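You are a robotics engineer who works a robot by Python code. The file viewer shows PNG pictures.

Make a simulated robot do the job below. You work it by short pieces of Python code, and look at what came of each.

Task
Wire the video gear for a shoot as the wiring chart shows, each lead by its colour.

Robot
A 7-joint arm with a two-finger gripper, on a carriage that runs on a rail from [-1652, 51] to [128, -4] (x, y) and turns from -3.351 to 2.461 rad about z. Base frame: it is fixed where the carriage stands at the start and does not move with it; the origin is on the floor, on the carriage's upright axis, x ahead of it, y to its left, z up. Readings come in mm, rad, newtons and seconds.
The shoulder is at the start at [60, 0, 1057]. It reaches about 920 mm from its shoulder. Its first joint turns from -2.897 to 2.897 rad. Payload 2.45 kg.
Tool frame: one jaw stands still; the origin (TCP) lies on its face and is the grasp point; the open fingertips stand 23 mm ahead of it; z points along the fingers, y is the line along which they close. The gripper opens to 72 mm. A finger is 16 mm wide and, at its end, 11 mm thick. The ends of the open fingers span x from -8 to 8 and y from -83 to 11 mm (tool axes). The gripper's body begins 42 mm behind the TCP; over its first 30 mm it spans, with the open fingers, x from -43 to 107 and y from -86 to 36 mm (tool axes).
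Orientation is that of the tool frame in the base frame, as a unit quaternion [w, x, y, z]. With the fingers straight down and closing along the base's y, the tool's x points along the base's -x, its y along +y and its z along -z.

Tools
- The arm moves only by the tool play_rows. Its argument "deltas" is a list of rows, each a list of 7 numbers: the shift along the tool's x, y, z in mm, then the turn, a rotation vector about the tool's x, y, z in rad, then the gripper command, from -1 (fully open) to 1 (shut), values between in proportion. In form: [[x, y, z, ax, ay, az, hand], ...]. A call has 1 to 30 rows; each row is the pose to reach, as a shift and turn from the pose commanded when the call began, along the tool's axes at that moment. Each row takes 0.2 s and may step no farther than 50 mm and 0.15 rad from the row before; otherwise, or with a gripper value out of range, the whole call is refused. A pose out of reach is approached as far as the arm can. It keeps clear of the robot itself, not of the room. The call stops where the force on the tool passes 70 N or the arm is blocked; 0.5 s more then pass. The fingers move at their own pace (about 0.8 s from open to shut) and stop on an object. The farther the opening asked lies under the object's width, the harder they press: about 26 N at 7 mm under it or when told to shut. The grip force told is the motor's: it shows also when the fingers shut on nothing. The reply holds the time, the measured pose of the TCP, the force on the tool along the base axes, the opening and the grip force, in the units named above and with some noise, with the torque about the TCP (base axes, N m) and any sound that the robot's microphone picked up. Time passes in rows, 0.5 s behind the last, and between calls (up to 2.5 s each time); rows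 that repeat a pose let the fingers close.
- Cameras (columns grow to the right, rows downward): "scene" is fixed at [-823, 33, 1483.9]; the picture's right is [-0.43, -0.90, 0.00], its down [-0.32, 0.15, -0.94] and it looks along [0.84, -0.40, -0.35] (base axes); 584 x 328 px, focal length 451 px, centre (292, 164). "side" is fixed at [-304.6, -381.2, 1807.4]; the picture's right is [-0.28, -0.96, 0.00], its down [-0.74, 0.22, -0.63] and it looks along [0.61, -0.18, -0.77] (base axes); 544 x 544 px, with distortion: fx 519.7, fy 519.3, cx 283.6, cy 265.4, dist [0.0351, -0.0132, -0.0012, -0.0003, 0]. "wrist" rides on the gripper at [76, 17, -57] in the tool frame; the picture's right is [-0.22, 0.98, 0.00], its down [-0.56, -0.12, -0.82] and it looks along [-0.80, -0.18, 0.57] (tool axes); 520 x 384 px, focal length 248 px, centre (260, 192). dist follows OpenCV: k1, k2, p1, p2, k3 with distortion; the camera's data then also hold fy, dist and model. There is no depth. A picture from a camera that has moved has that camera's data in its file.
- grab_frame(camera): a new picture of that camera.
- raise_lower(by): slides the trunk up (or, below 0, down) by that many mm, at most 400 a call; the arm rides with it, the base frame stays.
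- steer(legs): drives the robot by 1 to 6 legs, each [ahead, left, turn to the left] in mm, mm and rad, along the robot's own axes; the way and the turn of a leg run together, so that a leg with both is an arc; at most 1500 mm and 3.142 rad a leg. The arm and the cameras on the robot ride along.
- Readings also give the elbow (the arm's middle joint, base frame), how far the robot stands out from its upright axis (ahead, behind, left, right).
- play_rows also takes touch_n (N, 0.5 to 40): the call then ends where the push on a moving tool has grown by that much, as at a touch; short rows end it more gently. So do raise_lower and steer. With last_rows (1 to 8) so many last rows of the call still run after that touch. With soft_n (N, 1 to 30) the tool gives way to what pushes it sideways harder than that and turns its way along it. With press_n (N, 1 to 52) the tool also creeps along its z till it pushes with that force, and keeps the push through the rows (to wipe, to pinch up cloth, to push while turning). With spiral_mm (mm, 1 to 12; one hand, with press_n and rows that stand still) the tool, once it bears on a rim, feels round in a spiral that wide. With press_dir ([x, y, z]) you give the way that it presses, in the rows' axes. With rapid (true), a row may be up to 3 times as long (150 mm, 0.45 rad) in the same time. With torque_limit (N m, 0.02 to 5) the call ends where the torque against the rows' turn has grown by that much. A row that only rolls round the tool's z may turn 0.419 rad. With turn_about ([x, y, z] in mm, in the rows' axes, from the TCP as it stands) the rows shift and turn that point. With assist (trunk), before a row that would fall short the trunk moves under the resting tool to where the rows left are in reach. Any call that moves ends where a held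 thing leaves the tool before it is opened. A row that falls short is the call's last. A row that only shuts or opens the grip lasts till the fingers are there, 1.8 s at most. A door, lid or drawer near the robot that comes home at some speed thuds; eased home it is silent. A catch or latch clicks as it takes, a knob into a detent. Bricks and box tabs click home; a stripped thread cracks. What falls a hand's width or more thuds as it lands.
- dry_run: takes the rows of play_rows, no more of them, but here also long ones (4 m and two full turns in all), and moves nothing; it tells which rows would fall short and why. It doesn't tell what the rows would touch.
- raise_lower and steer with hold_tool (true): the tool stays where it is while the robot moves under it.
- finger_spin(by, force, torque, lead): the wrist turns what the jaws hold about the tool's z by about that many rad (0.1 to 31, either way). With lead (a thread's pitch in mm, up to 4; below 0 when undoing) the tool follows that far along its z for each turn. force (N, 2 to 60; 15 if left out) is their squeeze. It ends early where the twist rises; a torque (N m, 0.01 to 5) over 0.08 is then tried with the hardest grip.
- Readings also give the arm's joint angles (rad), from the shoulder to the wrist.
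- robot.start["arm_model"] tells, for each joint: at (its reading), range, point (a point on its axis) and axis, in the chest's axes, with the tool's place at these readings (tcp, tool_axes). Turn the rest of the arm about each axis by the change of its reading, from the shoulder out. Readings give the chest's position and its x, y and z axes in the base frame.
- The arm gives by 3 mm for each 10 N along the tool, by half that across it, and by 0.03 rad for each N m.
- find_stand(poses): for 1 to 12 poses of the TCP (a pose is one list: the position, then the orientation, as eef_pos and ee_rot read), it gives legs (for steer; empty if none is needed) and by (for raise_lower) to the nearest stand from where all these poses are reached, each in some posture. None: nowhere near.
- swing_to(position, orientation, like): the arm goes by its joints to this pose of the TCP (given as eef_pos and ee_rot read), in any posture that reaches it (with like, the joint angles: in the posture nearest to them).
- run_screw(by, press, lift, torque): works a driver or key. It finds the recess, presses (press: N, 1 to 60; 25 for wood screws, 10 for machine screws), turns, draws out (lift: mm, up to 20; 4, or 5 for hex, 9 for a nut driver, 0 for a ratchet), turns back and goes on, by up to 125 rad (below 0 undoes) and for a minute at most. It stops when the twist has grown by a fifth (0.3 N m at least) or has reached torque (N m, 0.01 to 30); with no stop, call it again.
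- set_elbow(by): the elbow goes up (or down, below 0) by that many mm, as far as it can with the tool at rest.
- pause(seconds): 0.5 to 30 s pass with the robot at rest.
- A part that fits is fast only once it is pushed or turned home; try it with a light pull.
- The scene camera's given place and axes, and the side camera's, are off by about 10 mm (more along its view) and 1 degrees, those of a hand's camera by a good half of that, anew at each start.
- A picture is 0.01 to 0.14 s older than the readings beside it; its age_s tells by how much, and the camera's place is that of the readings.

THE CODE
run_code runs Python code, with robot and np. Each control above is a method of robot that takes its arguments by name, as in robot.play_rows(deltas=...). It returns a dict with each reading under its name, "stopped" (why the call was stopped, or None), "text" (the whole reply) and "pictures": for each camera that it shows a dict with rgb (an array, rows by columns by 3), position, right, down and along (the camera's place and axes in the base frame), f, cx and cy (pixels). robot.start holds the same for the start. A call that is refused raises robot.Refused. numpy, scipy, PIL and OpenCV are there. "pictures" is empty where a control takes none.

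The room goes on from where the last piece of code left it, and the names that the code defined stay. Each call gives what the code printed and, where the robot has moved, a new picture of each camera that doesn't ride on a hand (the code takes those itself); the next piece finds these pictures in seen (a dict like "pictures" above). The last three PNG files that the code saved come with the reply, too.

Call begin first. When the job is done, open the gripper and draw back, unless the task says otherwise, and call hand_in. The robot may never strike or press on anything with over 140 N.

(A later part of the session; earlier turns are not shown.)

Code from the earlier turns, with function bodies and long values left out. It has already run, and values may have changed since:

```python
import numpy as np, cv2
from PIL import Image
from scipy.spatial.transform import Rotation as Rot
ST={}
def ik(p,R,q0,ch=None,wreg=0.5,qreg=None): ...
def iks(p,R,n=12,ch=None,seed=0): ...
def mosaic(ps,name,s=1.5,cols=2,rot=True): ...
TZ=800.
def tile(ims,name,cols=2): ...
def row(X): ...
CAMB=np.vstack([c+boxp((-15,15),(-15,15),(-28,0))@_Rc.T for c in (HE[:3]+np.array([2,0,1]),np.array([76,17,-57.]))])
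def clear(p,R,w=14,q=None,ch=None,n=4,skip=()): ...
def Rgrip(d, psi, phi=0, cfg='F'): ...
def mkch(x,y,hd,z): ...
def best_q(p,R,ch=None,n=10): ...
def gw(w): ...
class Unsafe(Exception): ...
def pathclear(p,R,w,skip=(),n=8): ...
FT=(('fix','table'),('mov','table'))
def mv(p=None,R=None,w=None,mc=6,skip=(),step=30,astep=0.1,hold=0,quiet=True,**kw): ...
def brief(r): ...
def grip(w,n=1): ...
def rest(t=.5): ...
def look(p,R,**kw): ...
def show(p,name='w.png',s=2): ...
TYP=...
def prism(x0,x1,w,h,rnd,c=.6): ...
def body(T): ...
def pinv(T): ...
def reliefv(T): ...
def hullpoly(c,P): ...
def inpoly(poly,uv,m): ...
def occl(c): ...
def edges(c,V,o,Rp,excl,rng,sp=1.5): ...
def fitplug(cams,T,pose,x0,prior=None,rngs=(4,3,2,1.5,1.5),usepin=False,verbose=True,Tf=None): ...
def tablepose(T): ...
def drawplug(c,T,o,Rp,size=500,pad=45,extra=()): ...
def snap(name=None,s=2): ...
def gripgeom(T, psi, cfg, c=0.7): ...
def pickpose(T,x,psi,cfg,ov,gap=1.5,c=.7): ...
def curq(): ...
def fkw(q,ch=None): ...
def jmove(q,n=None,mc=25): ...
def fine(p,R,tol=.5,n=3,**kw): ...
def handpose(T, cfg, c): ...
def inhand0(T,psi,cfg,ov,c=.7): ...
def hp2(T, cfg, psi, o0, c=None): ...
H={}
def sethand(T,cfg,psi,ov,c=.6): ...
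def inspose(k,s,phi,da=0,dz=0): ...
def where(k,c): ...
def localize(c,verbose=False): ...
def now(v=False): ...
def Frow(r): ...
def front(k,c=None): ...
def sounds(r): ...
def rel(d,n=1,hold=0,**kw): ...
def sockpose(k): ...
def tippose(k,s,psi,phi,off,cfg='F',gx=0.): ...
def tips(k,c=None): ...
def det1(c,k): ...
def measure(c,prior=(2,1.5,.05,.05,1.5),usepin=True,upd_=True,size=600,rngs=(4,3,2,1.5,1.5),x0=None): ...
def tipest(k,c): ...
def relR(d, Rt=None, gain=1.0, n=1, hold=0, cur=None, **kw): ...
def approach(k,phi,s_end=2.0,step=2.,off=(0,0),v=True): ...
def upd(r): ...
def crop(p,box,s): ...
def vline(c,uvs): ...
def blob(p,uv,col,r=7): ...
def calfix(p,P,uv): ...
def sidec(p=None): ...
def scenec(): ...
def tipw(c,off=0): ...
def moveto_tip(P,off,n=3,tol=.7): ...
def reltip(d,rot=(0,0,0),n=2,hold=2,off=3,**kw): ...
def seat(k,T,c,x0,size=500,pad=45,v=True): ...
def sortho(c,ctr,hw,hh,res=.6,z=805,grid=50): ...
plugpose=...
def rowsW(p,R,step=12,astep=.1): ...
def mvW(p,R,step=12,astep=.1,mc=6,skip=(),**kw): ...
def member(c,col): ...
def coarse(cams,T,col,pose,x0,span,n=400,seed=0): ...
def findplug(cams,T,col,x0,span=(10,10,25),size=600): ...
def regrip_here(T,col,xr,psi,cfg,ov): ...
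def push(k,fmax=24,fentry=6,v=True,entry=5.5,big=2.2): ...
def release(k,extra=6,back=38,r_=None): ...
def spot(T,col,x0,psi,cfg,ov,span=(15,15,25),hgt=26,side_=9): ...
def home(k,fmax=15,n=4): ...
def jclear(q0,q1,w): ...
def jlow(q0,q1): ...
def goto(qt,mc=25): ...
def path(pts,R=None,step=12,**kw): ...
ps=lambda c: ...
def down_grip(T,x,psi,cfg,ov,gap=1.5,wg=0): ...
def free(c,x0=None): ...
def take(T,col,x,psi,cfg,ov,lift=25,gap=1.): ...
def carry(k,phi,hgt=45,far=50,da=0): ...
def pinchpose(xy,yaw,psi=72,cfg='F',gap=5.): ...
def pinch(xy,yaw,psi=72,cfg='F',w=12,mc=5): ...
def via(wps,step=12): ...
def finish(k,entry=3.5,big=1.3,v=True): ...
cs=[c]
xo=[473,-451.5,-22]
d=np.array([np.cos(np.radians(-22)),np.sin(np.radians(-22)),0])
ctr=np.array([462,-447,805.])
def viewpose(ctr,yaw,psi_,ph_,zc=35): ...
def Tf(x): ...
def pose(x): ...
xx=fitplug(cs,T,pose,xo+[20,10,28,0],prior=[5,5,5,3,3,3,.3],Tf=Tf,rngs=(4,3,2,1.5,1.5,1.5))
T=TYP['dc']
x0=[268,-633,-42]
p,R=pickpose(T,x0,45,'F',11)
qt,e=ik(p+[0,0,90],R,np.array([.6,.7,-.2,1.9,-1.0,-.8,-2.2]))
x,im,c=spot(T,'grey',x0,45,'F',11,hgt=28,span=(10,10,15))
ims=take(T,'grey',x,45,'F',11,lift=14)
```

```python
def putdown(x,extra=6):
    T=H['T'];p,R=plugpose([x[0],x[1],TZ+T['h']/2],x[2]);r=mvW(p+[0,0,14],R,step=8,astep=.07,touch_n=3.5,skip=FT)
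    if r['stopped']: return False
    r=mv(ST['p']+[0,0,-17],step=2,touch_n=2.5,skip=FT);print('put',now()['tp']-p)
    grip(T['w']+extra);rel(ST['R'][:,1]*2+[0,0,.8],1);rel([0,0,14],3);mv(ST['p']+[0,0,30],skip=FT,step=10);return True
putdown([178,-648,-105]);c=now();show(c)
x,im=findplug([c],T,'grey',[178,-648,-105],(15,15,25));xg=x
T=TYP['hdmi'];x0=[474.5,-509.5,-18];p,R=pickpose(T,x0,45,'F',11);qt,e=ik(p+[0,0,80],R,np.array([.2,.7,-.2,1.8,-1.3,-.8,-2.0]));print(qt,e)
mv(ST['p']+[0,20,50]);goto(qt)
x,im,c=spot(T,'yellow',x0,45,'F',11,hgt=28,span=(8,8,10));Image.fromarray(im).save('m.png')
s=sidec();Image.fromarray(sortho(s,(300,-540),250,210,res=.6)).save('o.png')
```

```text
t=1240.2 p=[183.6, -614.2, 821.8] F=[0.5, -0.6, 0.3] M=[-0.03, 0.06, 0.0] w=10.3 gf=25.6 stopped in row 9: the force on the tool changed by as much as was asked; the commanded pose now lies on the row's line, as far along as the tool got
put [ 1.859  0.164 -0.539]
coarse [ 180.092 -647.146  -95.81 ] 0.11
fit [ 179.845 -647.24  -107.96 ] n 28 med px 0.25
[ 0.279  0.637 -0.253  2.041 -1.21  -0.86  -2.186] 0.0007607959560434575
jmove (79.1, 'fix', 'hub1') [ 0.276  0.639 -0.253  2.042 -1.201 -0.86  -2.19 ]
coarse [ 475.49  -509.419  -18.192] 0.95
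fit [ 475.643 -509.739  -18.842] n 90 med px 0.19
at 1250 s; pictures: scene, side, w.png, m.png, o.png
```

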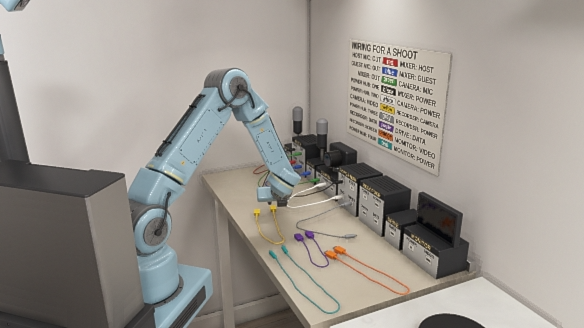

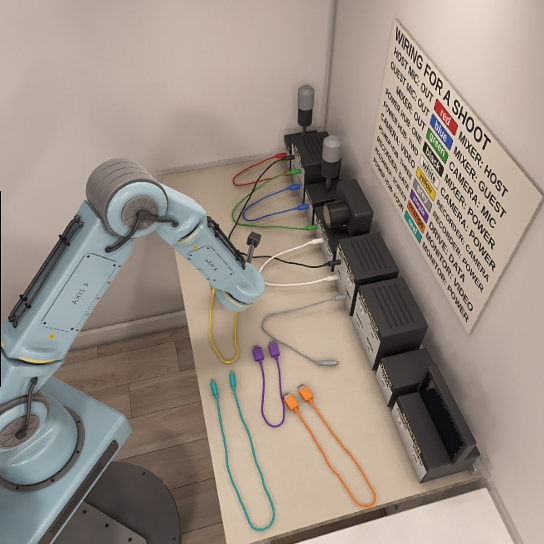

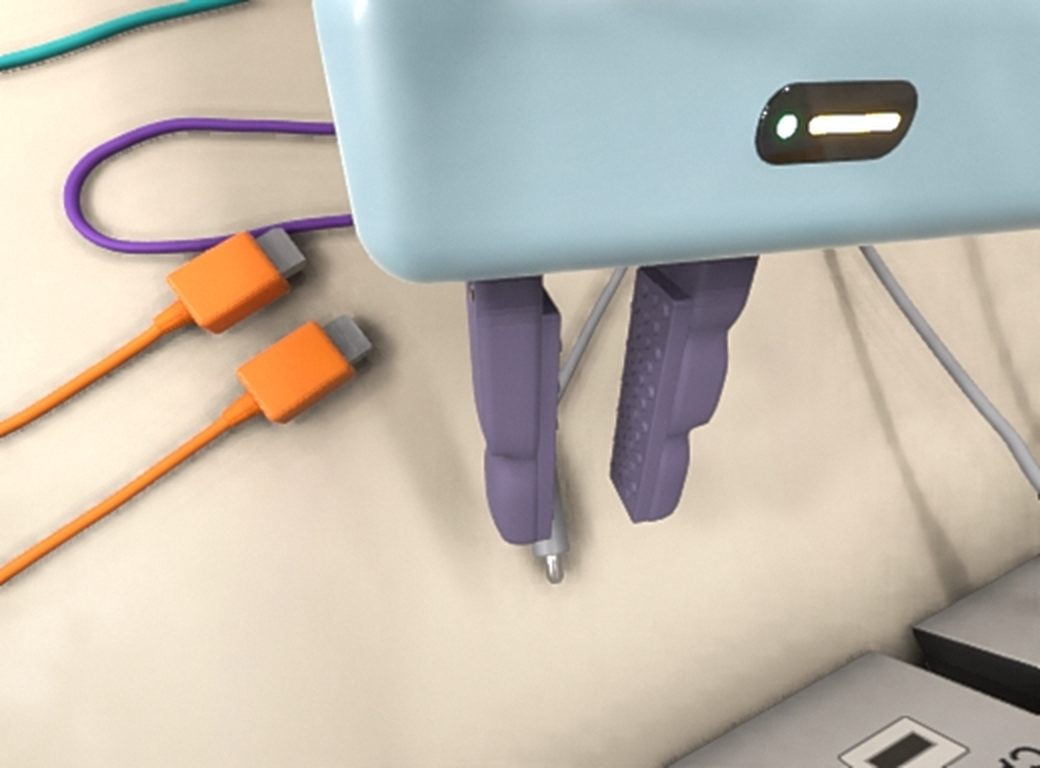

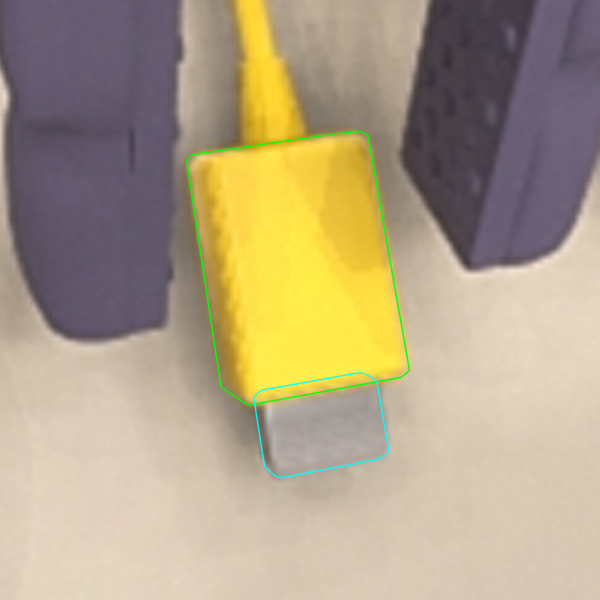

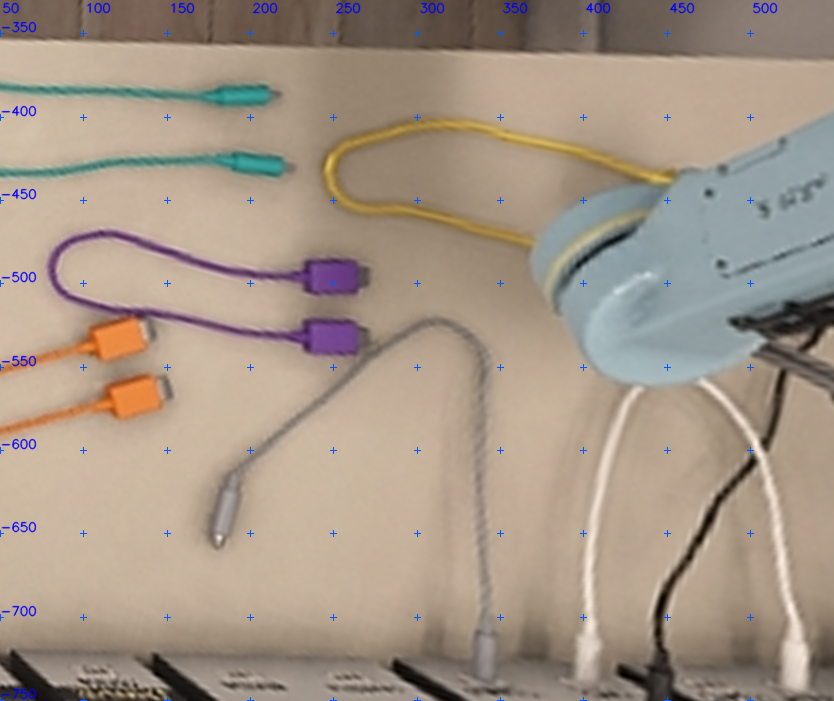

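```python
ims=take(T,'yellow',x,45,'F',11,lift=30)
if ims: tile(ims,'m.png',2)
c=H['c2'];ps=hp2(T,'F',45,H['o0'],c);print(fitplug([c],T,ps,np.r_[H['x'],0],prior=(2,2,2,4,2,4),usepin=True,rngs=(2,1.5,1.5)))
```

```text
touch [-1.856 -0.71  -1.848] False [0.6, -0.8, 1.4]
t=1254.7 p=[440.6, -511.7, 821.6] F=[0.9, 0.2, 4.3] M=[-0.07, -0.05, -0.02] w=18.9 gf=25.9 mean force: [-0.26, -0.19, 2.67]
fit [-1.189 -0.485 -0.004  0.001  0.308] n 107 med px 0.12
fit [-1.166 -0.36  -0.006  0.     0.105] n 108 med px 0.2
free [-0.934 -0.198 -1.127 -1.909  0.083] w 18.9
fit [-0.937 -0.158 -1.093 -1.815 -0.079 -0.761] n 110 med px 0.13
[-0.937 -0.158 -1.093 -1.815 -0.079 -0.761]
at 1257 s; pictures: scene, side, m.png
```

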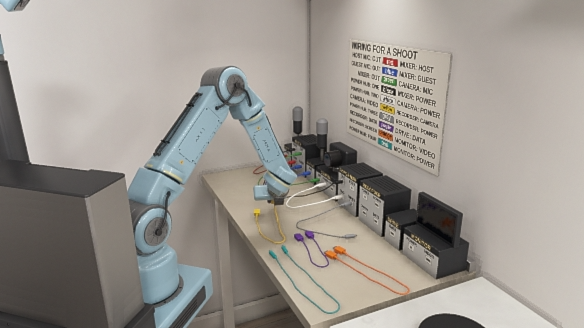

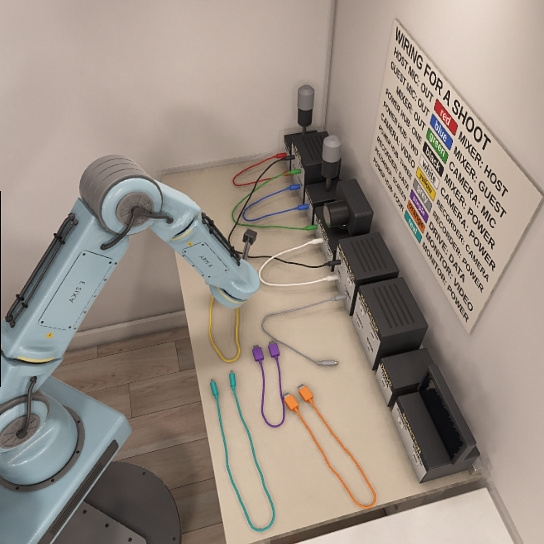

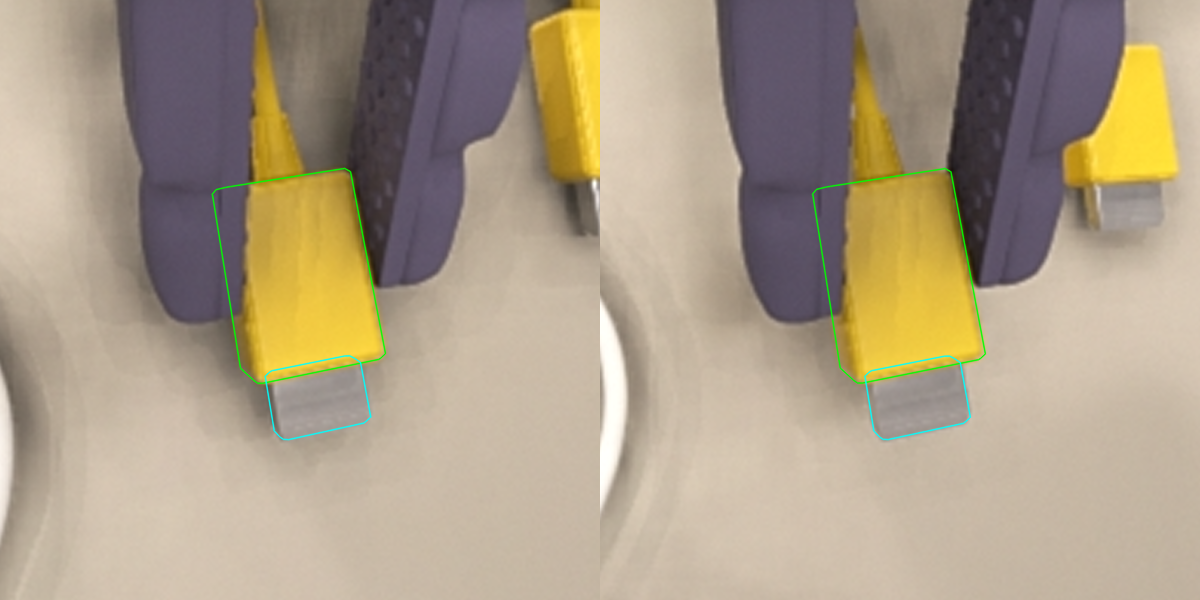

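```python
k='rec_camera';phi=0
ok=via([((470,-515,900),-20),((410,-580,925),-48),((310,-630,915),-76)])
if ok:
    im=carry(k,phi,hgt=25,far=45);Image.fromarray(im).save('m.png')
    c=approach(k,phi,1.5,v=True);show(c,'w.png');print(tipest(k,c))
    s=sidec();Image.fromarray(sortho(s,(300,-540),250,210,res=.6)).save('o.png')
```

```text
fit [-1.078 -0.31  -0.005 -0.001  0.155] n 107 med px 0.14
[ 0.283  0.873 -0.56   1.866 -0.452 -0.4   -2.098] [0.4, -0.1, -0.8] 18.9
  appr [ 1.54  12.336 -0.661] [0.214 0.096 0.182]
  appr [ 0.773 10.399 -0.568] [ 0.169  0.023 -0.275]
  appr [0.461 7.95  0.116] [ 0.213  0.082 -0.267]
  appr [0.263 6.262 0.062] [0.234 0.09  0.149]
  appr [ 0.043  3.742 -0.477] [0.175 0.019 0.232]
  appr [-1.054  1.578 -0.351] [ 0.168 -0.001  0.235]
  appr [ 0.062  2.043 -0.145] [-0.266  0.302 -0.293]
[ 0.062  2.043 -0.145]
at 1279 s; pictures: scene, side, m.png, w.png, o.png
```

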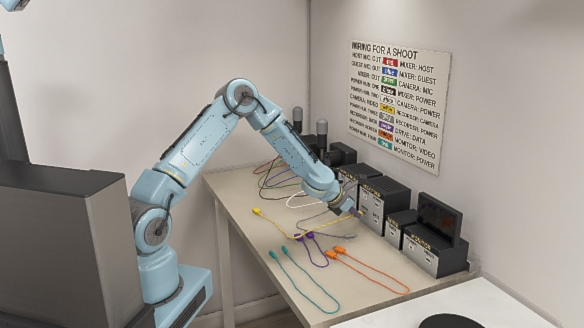

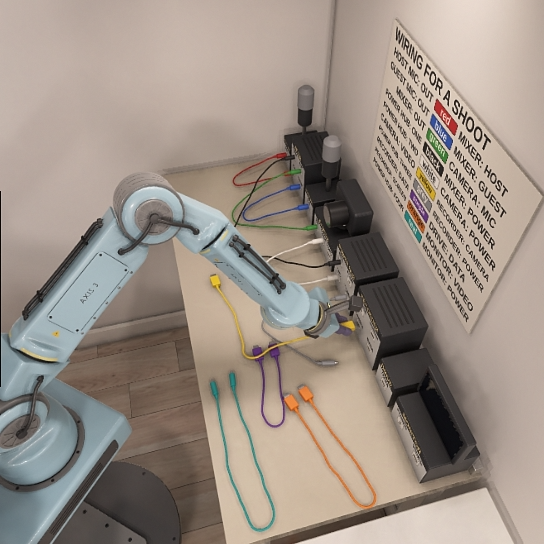

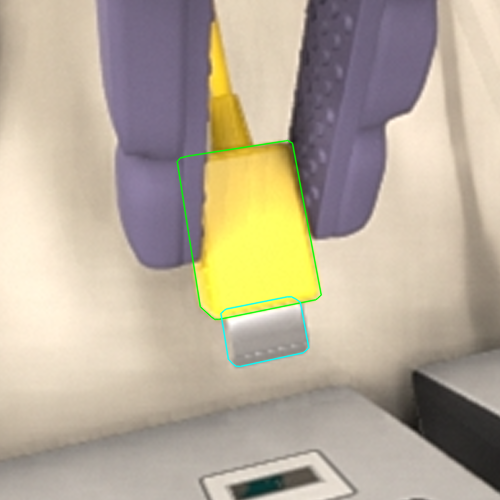

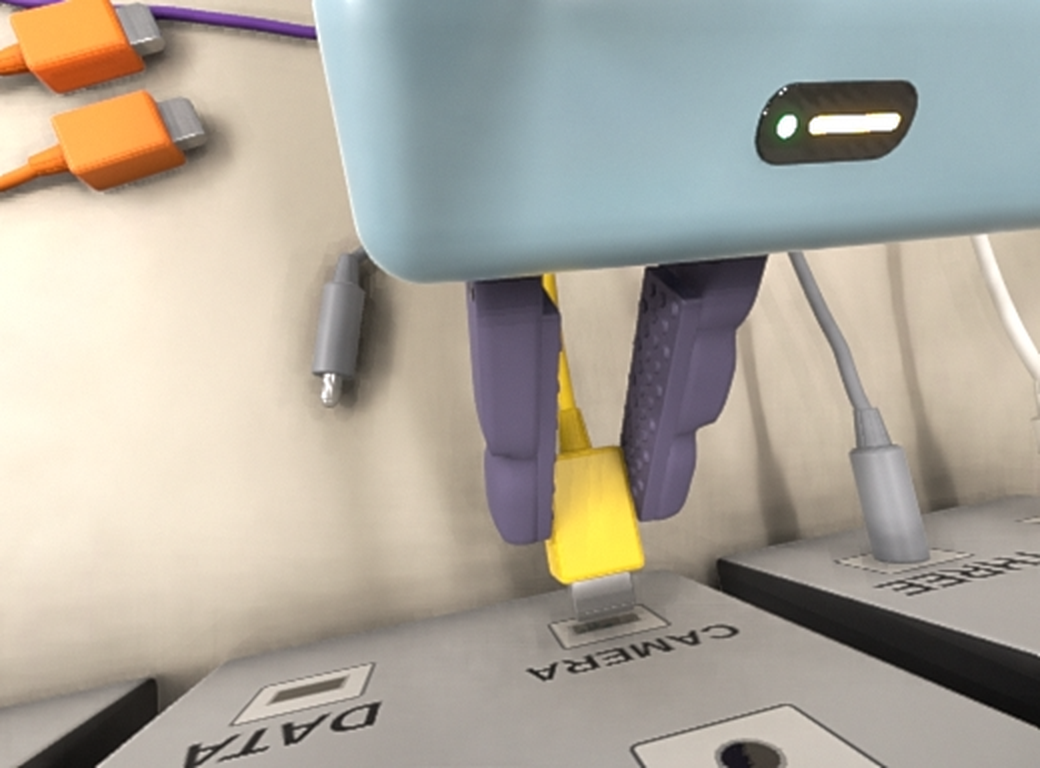

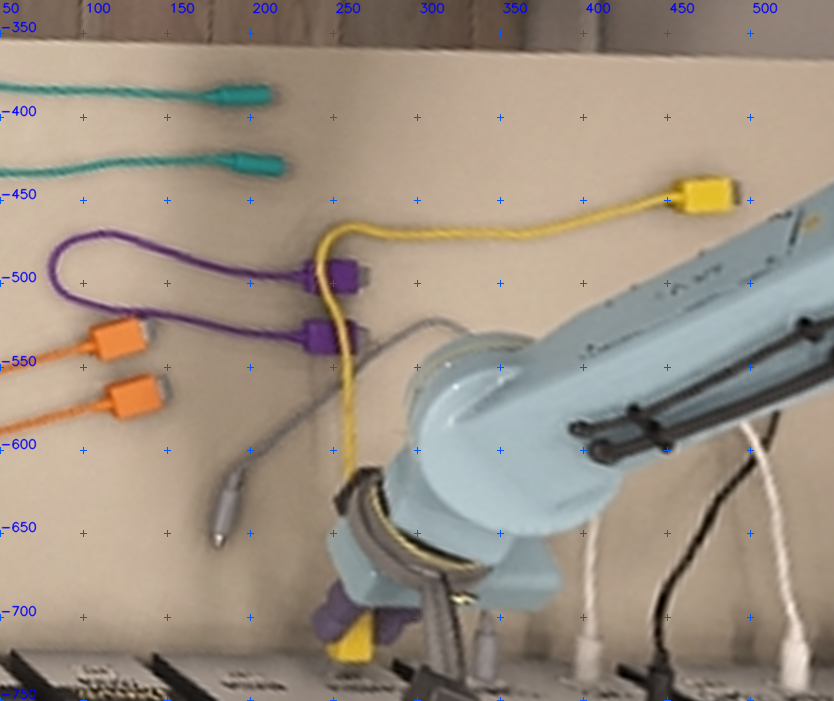

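```python
res,c,F=push(k,entry=3.5,big=1.3);print(res,F);show(c,'a.png')
```

```text
[-0.628  0.883  0.348] [-0.174 -0.185  0.35 ] 18.9 []
  [ 0.122 -0.27   0.976] [-0.23  -0.337 -0.35 ] 18.9 []
  [ 0.449 -1.111  0.265] [-0.66  0.64 -1.15] 18.9 []
  [ 0.418 -1.732  0.232] [ 0.289  2.31  -1.09 ] 18.9 []
  [ 0.473 -2.687  0.215] [-0.013  3.701 -0.17 ] 18.9 []
  [ 0.524 -2.988  0.238] [-0.383  5.961 -0.74 ] 18.9 []
  [ 0.585 -4.109  0.021] [ 0.23   7.521 -0.74 ] 18.9 []
  [ 0.614 -4.897  0.068] [ 0.95  10.154 -0.72 ] 18.9 []
  [ 0.552 -5.25   0.068] [ 0.978 10.865 -0.38 ] 18.9 []
  [ 0.358 -7.054  0.214] [0.185 9.    0.68 ] 18.9 []
  SOUND 1286.5 heard: snap
  [ 0.705 -8.76  -0.218] [-0.113  9.231  0.55 ] 18.9 ['heard: snap']
  [ 0.757 -9.22  -0.242] [-0.034  8.933  1.24 ] 18.9 []
  [ 0.705 -9.296 -0.23 ] [-0.353 12.165 -0.67 ] 18.9 []
snap [-0.353 12.165 -0.67 ]
at 1288 s; pictures: scene, side, a.png
```

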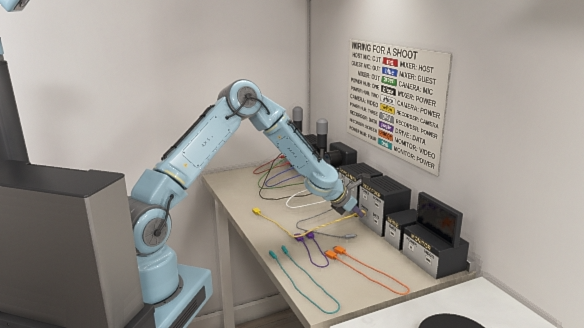

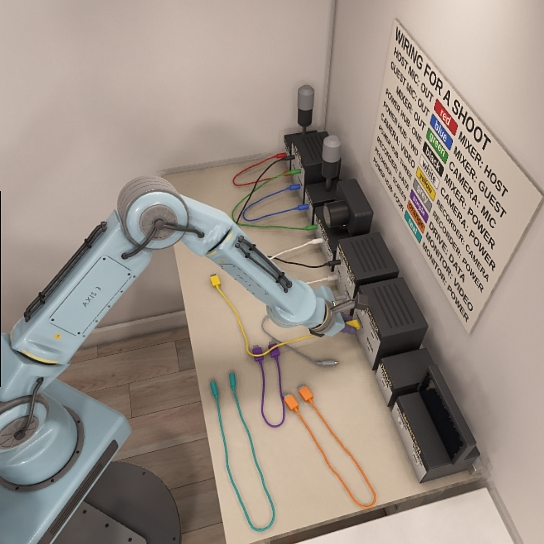

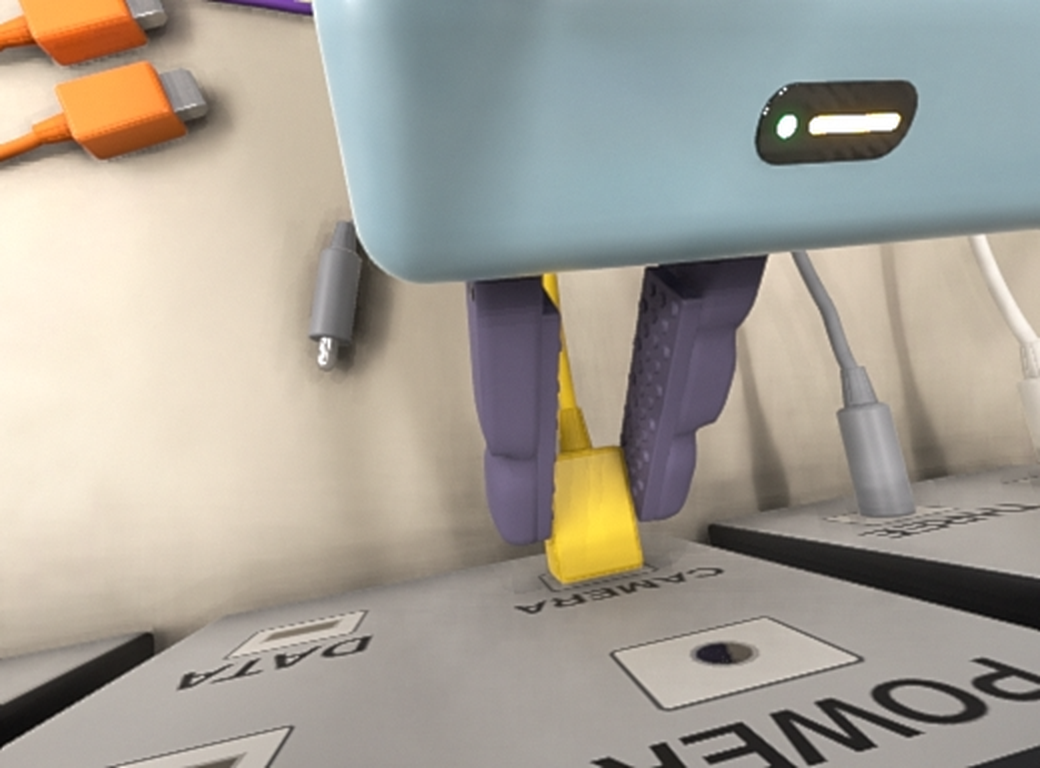

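```python
c=home(k);release(k);mv(ST['p']+[0,40,50])
x0=[482,-447,3];p,R=pickpose(T,x0,45,'F',11);qt,e=ik(p+[0,0,90],R,np.array([.2,.7,-.2,1.9,-1.3,-.9,-2.1]));print(qt,e);goto(qt)
x,im,c=spot(T,'yellow',x0,45,'F',11,hgt=28,span=(12,12,15));show(c)
ims=take(T,'yellow',x,45,'F',11,lift=30)
if ims: tile([im]+ims,'m.png',3)
```

```text
home [ 0.717 -9.339 -0.235] [ 0.673 15.258  1.53 ]
[ 0.272  0.614 -0.244  2.046 -1.437 -1.045 -2.181] 0.00022589546944096225
jmove (60.0, 'cam', 'dev') [ 0.271  0.613 -0.244  2.047 -1.436 -1.045 -2.182]
coarse [ 483.204 -447.34     4.002] 0.94
fit [ 483.563 -447.493    3.298] n 90 med px 0.25
t=1302.8 p=[452.3, -461.3, 821.9] F=[0.5, -1.2, 0.7] M=[-0.02, 0.03, 0.0] w=27.0 gf=0.0 stopped in row 10: the force on the tool changed by as much as was asked; the commanded pose now lies on the row's line, as far along as the tool got
touch [ 0.302 -0.083 -1.535] True [0.5, -1.2, 0.7]
t=1303.6 p=[452.5, -461.6, 823.0] F=[-0.3, 0.3, 0.1] M=[0.01, 0.04, -0.04] w=18.6 gf=26.0 mean force: [0.06, -0.21, 0.75]
fit [-1.969 -0.276 -0.004  0.     1.378] n 105 med px 0.18
fit [-1.968 -0.307 -0.006  0.     1.151] n 105 med px 0.17
free [-1.71  -0.12  -1.218 -1.929  1.16 ] w 18.6
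at 1305 s; pictures: scene, side, w.png, m.png
```

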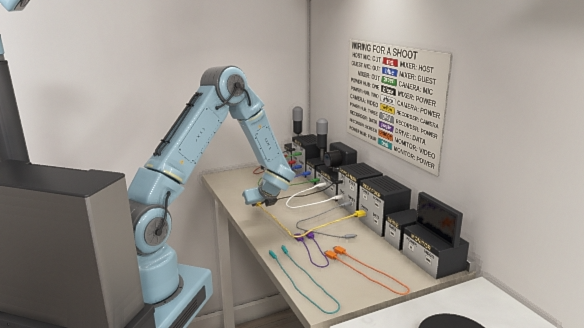

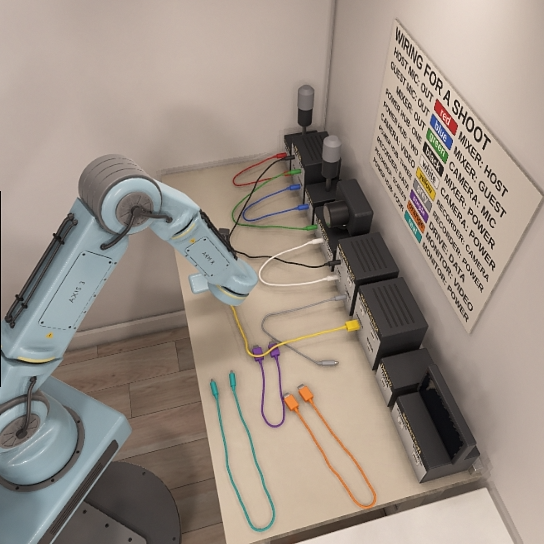

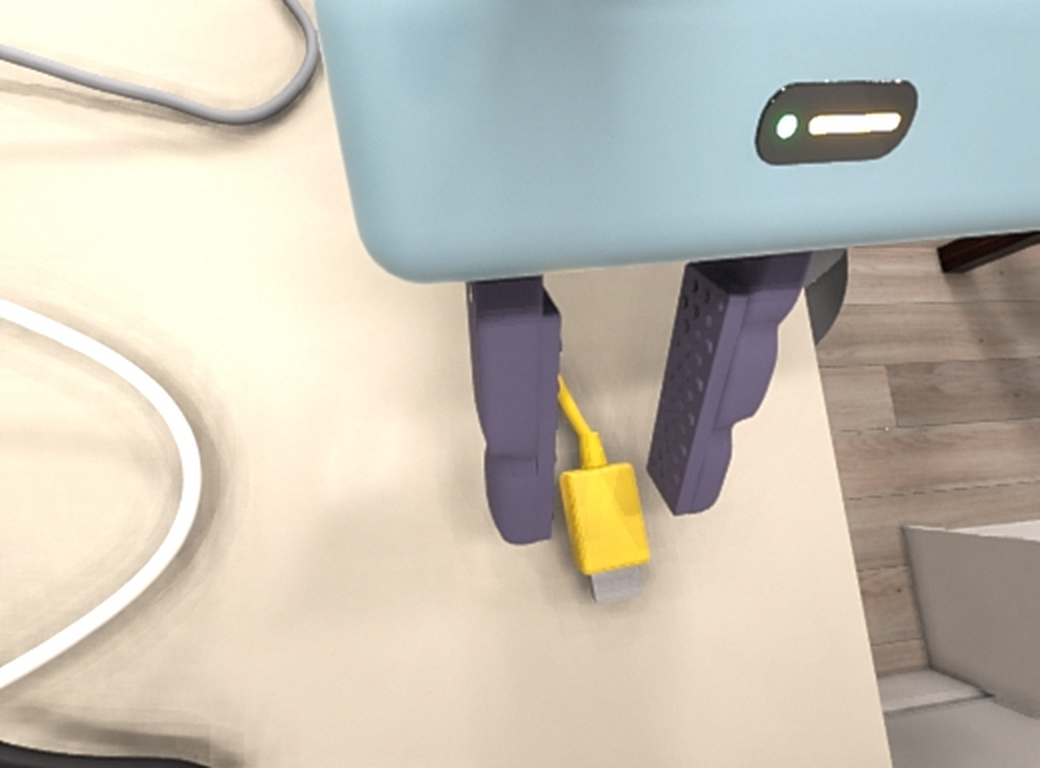

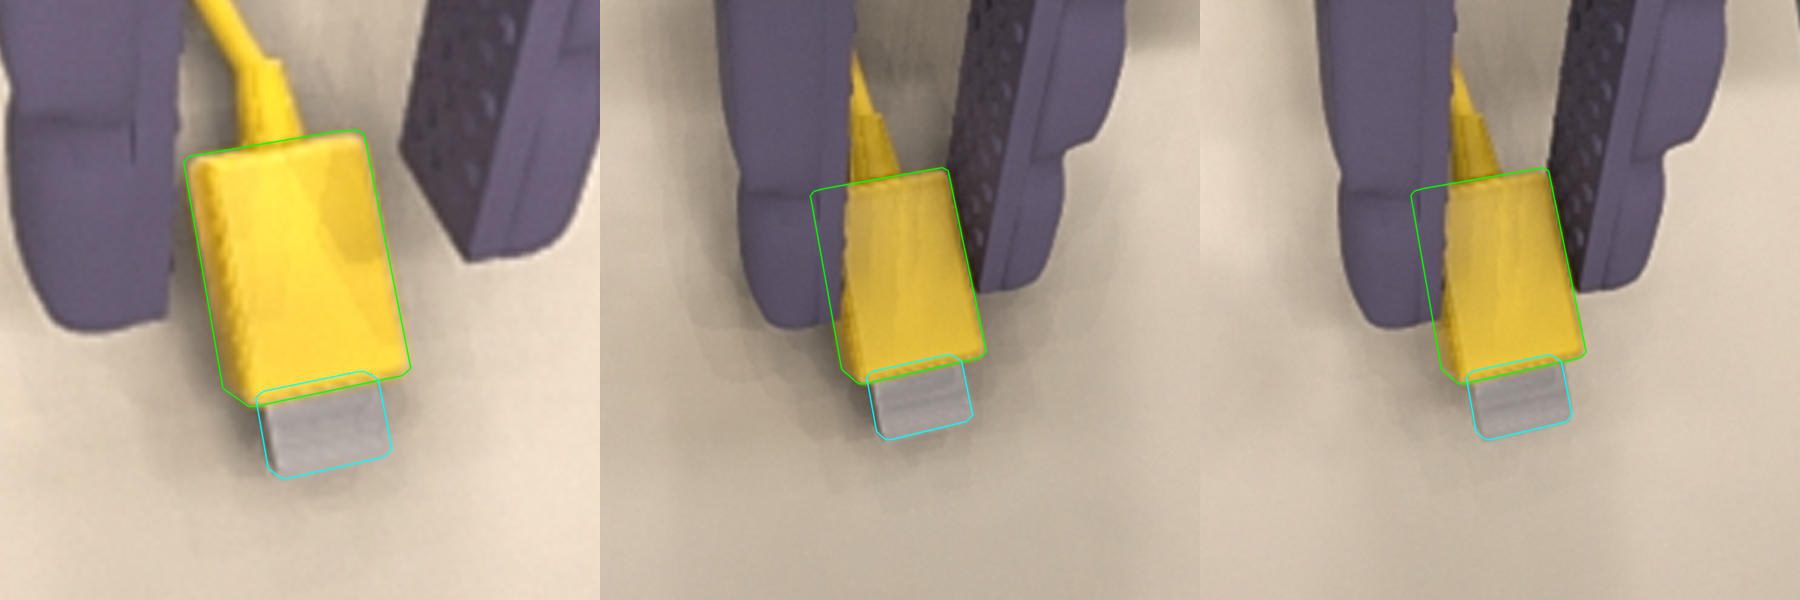

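```python
k='cam_video';phi=0
p,R=inspose(k,0,phi);W=row(p+CAMB@R.T);print(W.min(0),W.max(0),clear(p,R,19))
ok=via([((490,-465,905),-5),((490,-560,935),-48),((455,-650,920),-85)])
if ok:
    im=carry(k,phi,hgt=45,far=28);Image.fromarray(im).save('m.png')
    c=approach(k,phi,1.5,v=False);show(c,'w.png');print(tipest(k,c))
    s=sidec();Image.fromarray(sortho(s,(300,-540),250,210,res=.6)).save('o.png')
```

```text
[395.277  -3.479 945.434] [438.6    41.14  989.527] [(-3.5, 'cam', 'dev'), (8.8, 'mov', 'dev'), (9.4, 'fix', 'dev'), (21.5, 'mov', 'cam_power')]
fit [-1.97  -0.314 -0.009 -0.001  1.17 ] n 105 med px 0.23
t=1321.4 p=[443.0, -677.9, 857.8] F=[0.1, 0.7, -0.3] M=[-0.03, 0.02, 0.01] w=18.6 gf=25.7
[-0.045  0.991 -0.571  1.559 -0.541  0.042 -1.901] [0.1, 0.7, -0.3] 18.6
[0.501 1.727 0.329]
at 1326 s; pictures: scene, side, m.png, w.png, o.png
```

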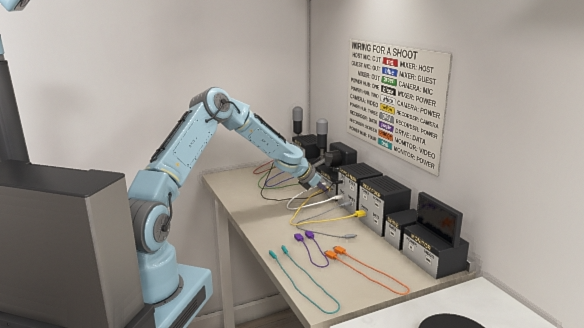

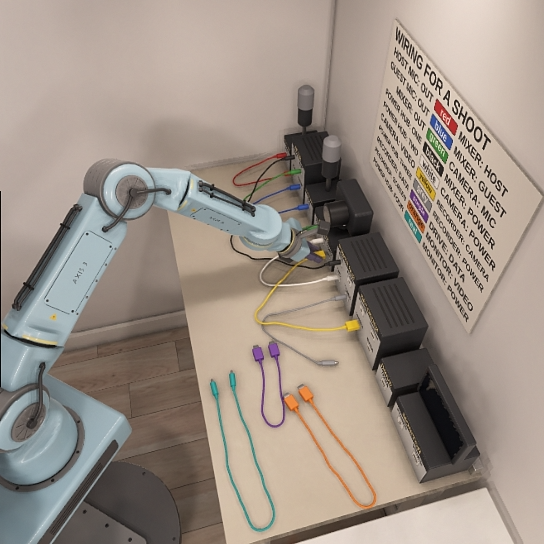

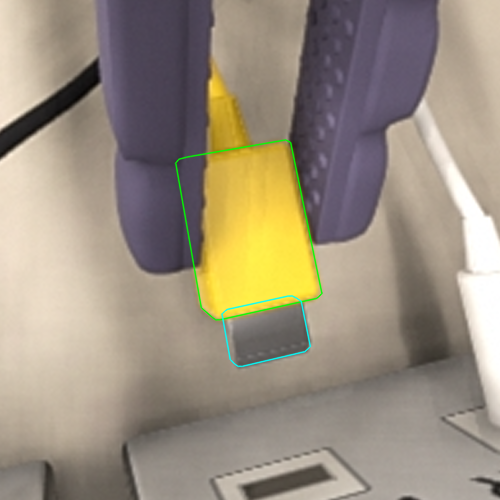

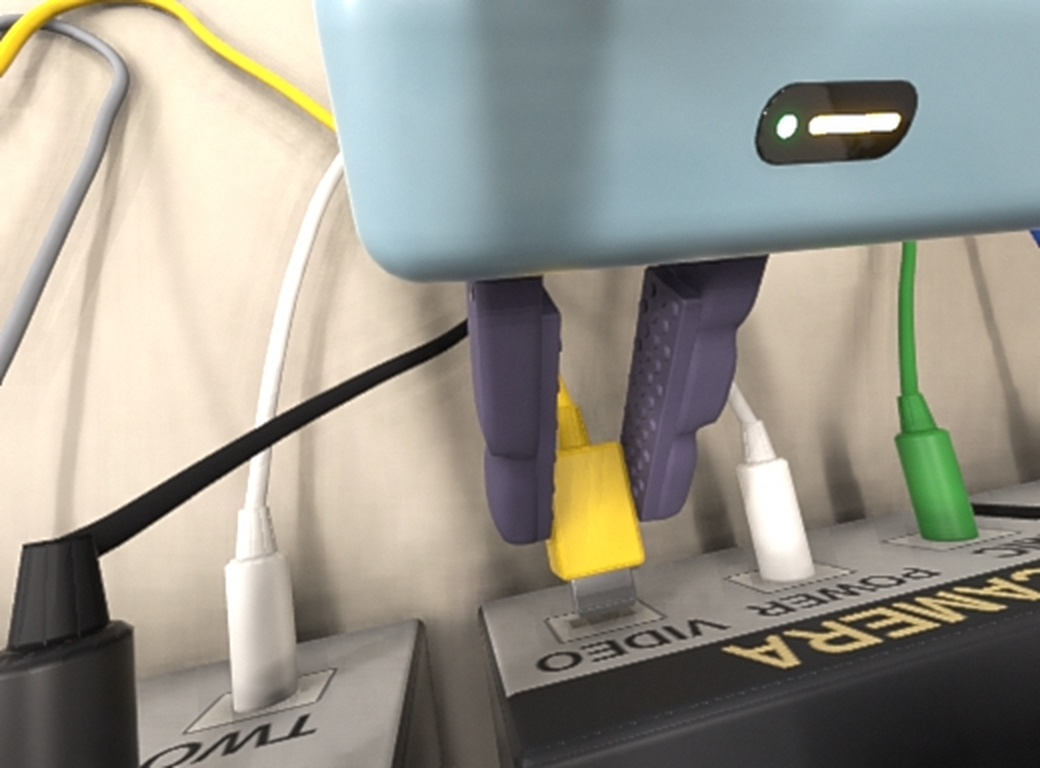

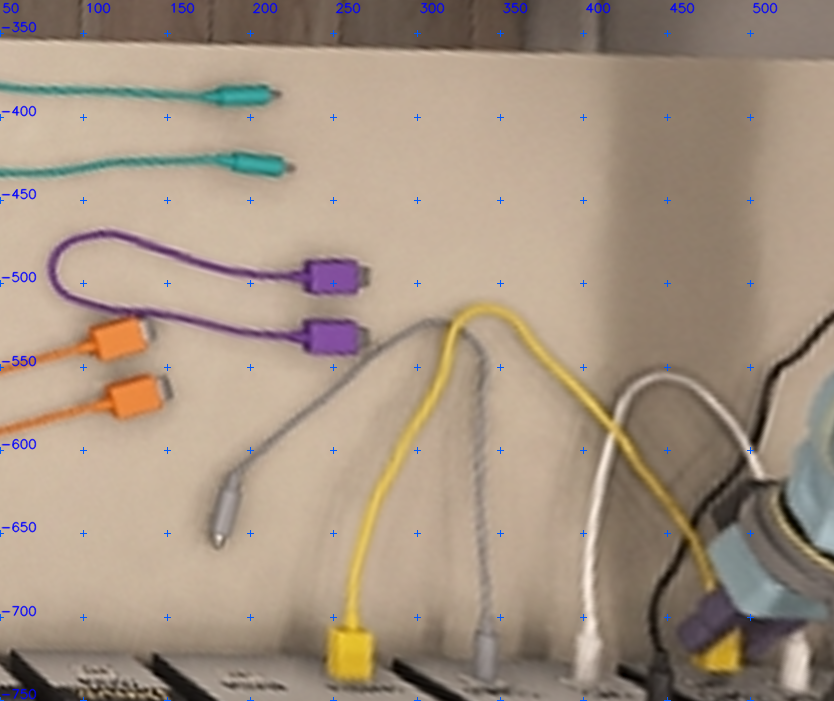

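```python
if finish(k):
    mv(ST['p']+[0,40,60]);print(curq());show(now())
```

```text
[-0.711 -0.546  1.142] [0.005 0.17  0.14 ] 18.6 []
  [ 0.361 -0.612  0.351] [ 0.004  0.18  -1.46 ] 18.6 []
  [ 0.673 -1.605 -0.779] [-0.182  1.355 -1.3  ] 18.6 []
  [ 0.677 -1.699 -0.756] [-0.091  2.979 -0.42 ] 18.6 []
  [-0.029 -2.56  -0.619] [ 0.118  4.656 -1.04 ] 18.6 []
  [-0.019 -2.706 -0.697] [-0.675  6.022  0.14 ] 18.6 []
rim [-0.675  6.022  0.14 ]
at 1330 s; pictures: scene, side, a.png
```

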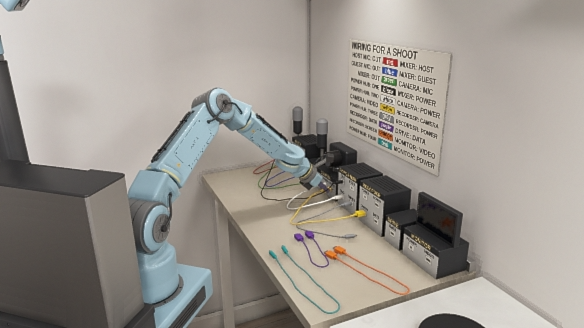

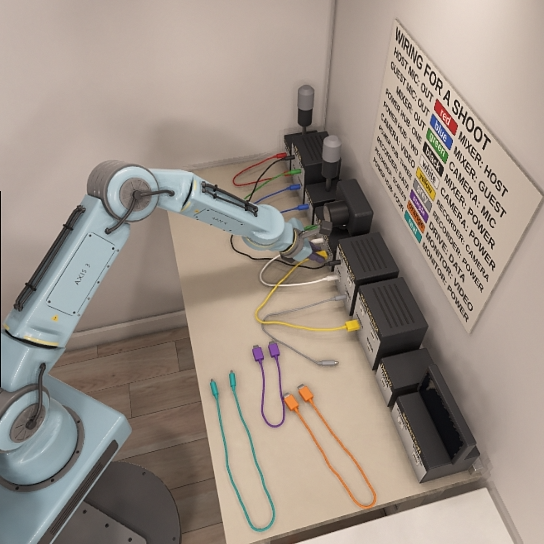

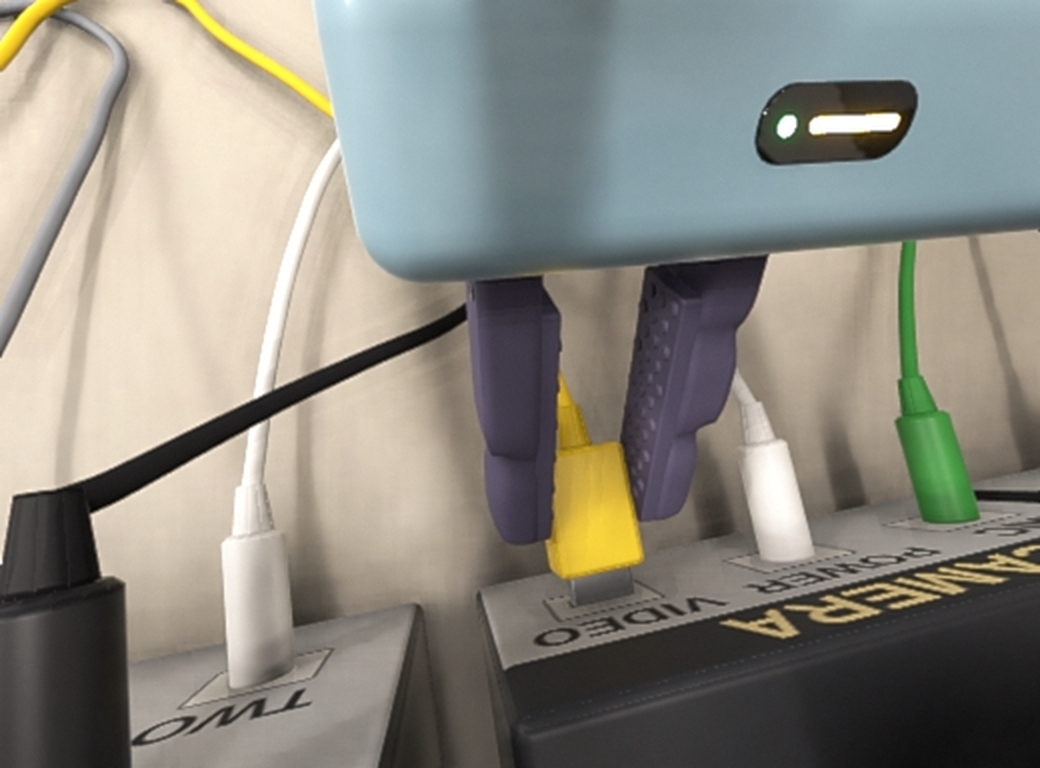

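```python
if finish(k,entry=2.0):
    mv(ST['p']+[0,40,60]);print(curq());show(now())
```

```text
[ 0.563 -5.047 -0.668] [-0.371  7.542  0.08 ] 18.6 []
  [-0.183 -5.481 -1.098] [ 0.159  9.519 -0.24 ] 18.6 []
  [ 0.654 -5.745 -0.23 ] [-1.765 12.542  0.19 ] 18.6 []
  [ 0.028 -7.716 -0.551] [-0.429  9.121 -0.72 ] 18.6 []
  SOUND 1333.9 heard: snap
  [ 0.699 -8.811 -0.613] [-0.734  8.932 -0.29 ] 18.6 ['heard: snap']
  [-0.274 -9.404  0.022] [ 0.394 10.007 -0.28 ] 18.6 []
  [-0.217 -9.34  -0.016] [-0.241 13.409 -0.75 ] 18.6 []
snap [-0.241 13.409 -0.75 ]
  home [ 0.224 -9.668 -0.297] [-1.239 17.25  -0.2  ]
depth [ 0.224 -9.668 -0.297]
[-0.113  0.764 -0.581  1.71  -0.628  0.131 -1.941]
at 1341 s; pictures: scene, side, a.png, w.png
```

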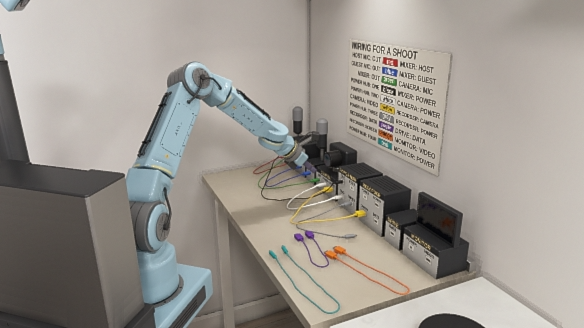

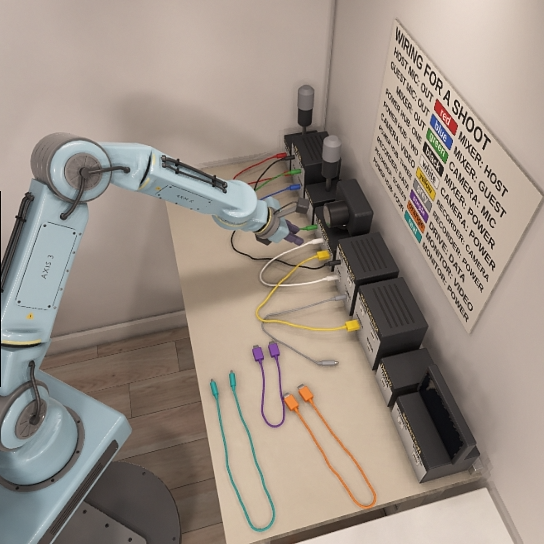

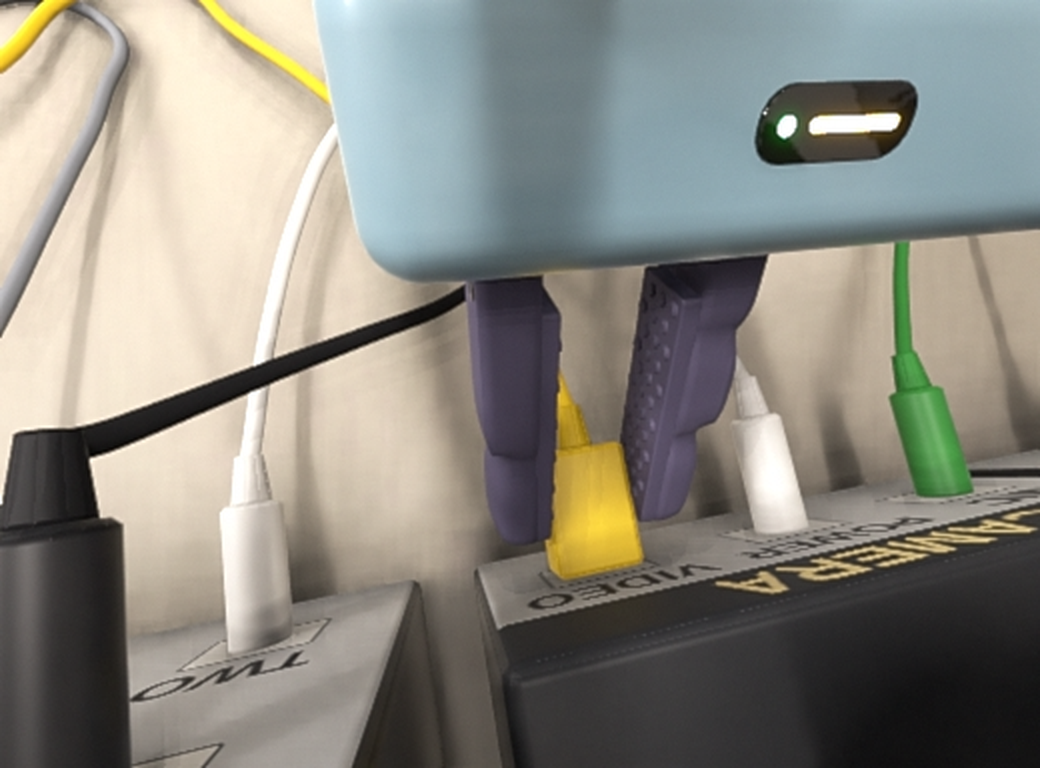

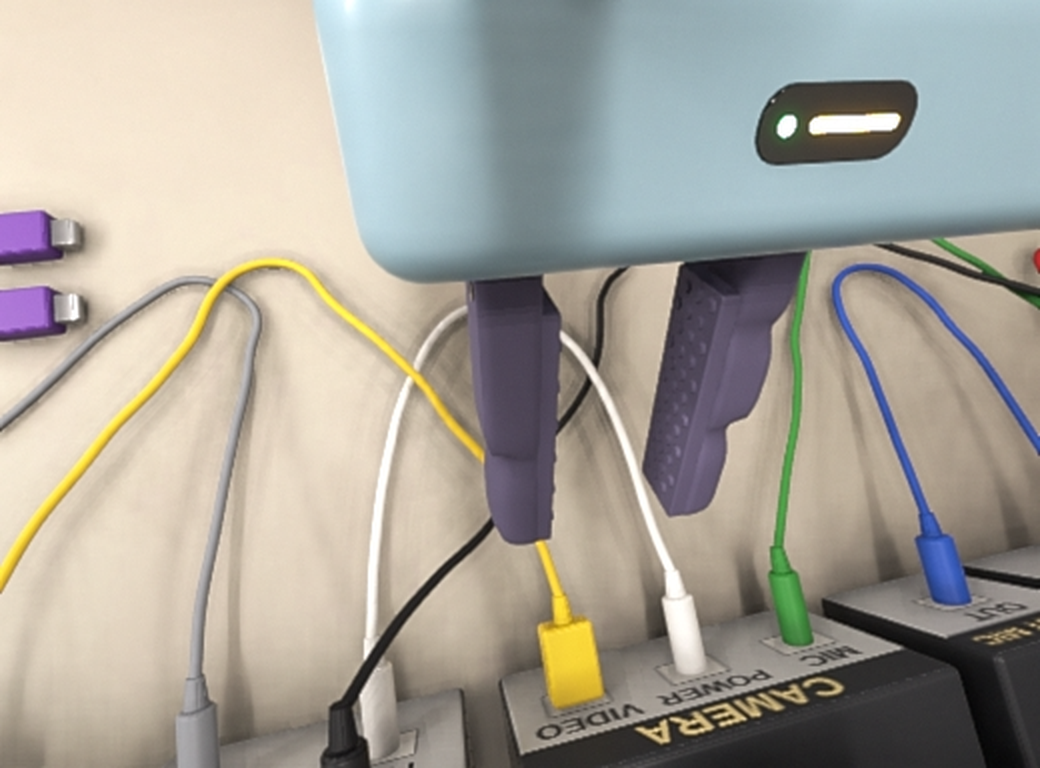

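```python
T=TYP['dc'];x0=[180,-647,-107];p,R=pickpose(T,x0,45,'F',11);print(iks(p,R,10))
qt,e=ik(p+[0,0,100],R,np.array([.3,.7,-.6,2.0,-.3,-.4,-2.1]));print(qt,e)
mv(ST['p']+[-30,20,20],w=18);goto(qt)
x,im,c=spot(T,'grey',x0,45,'F',11,hgt=28,span=(10,10,15));show(c)
ims=take(T,'grey',x,45,'F',11,lift=30)
if ims: tile([im]+ims,'m.png',3)
print(curq())
```

```text
[array([ 0.788,  0.804,  0.125,  2.051, -2.645,  0.672, -0.529]), array([ 1.019,  0.853,  0.431,  2.051,  1.013, -0.842,  2.741]), array([-0.019,  1.144, -1.017,  2.051, -0.478, -0.651, -1.449]), array([ 0.081,  1.025, -0.845,  2.051,  2.557,  0.541,  1.076])]
[ 0.163  0.7   -0.717  2.047 -0.312 -0.247 -2.163] 0.0003995881411770265
jmove (51.7, 'mov', 'hub1') [ 0.159  0.705 -0.726  2.046 -0.339 -0.255 -2.128]
coarse [ 181.068 -648.003  -94.632] 0.68
fit [ 180.196 -648.415 -103.222] n 75 med px 0.23
t=1351.4 p=[180.2, -615.9, 822.6] F=[0.0, -0.2, 1.5] M=[0.0, 0.0, -0.03] w=18.2 gf=0.1 stopped in row 10: the force on the tool changed by as much as was asked; the commanded pose now lies on the row's line, as far along as the tool got
touch [-0.307  0.184 -0.544] True [0.0, -0.2, 1.5]
t=1351.9 p=[180.2, -615.8, 822.6] F=[0.4, -0.6, 0.1] M=[0.02, 0.0, -0.01] w=10.6 gf=25.5 mean force: [-0.18, -0.52, 0.34]
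fit [-1.441 -0.232  0.001  0.001 -0.686] n 81 med px 0.36
fit [-1.101 -0.228  0.002  0.001 -0.742] n 81 med px 0.28
free [-1.665 -1.131  3.396  6.252  1.037] w 10.6
[ 0.199  0.864 -0.696  2.058 -0.246 -0.466 -2.089]
at 1354 s; pictures: scene, side, w.png, m.png
```

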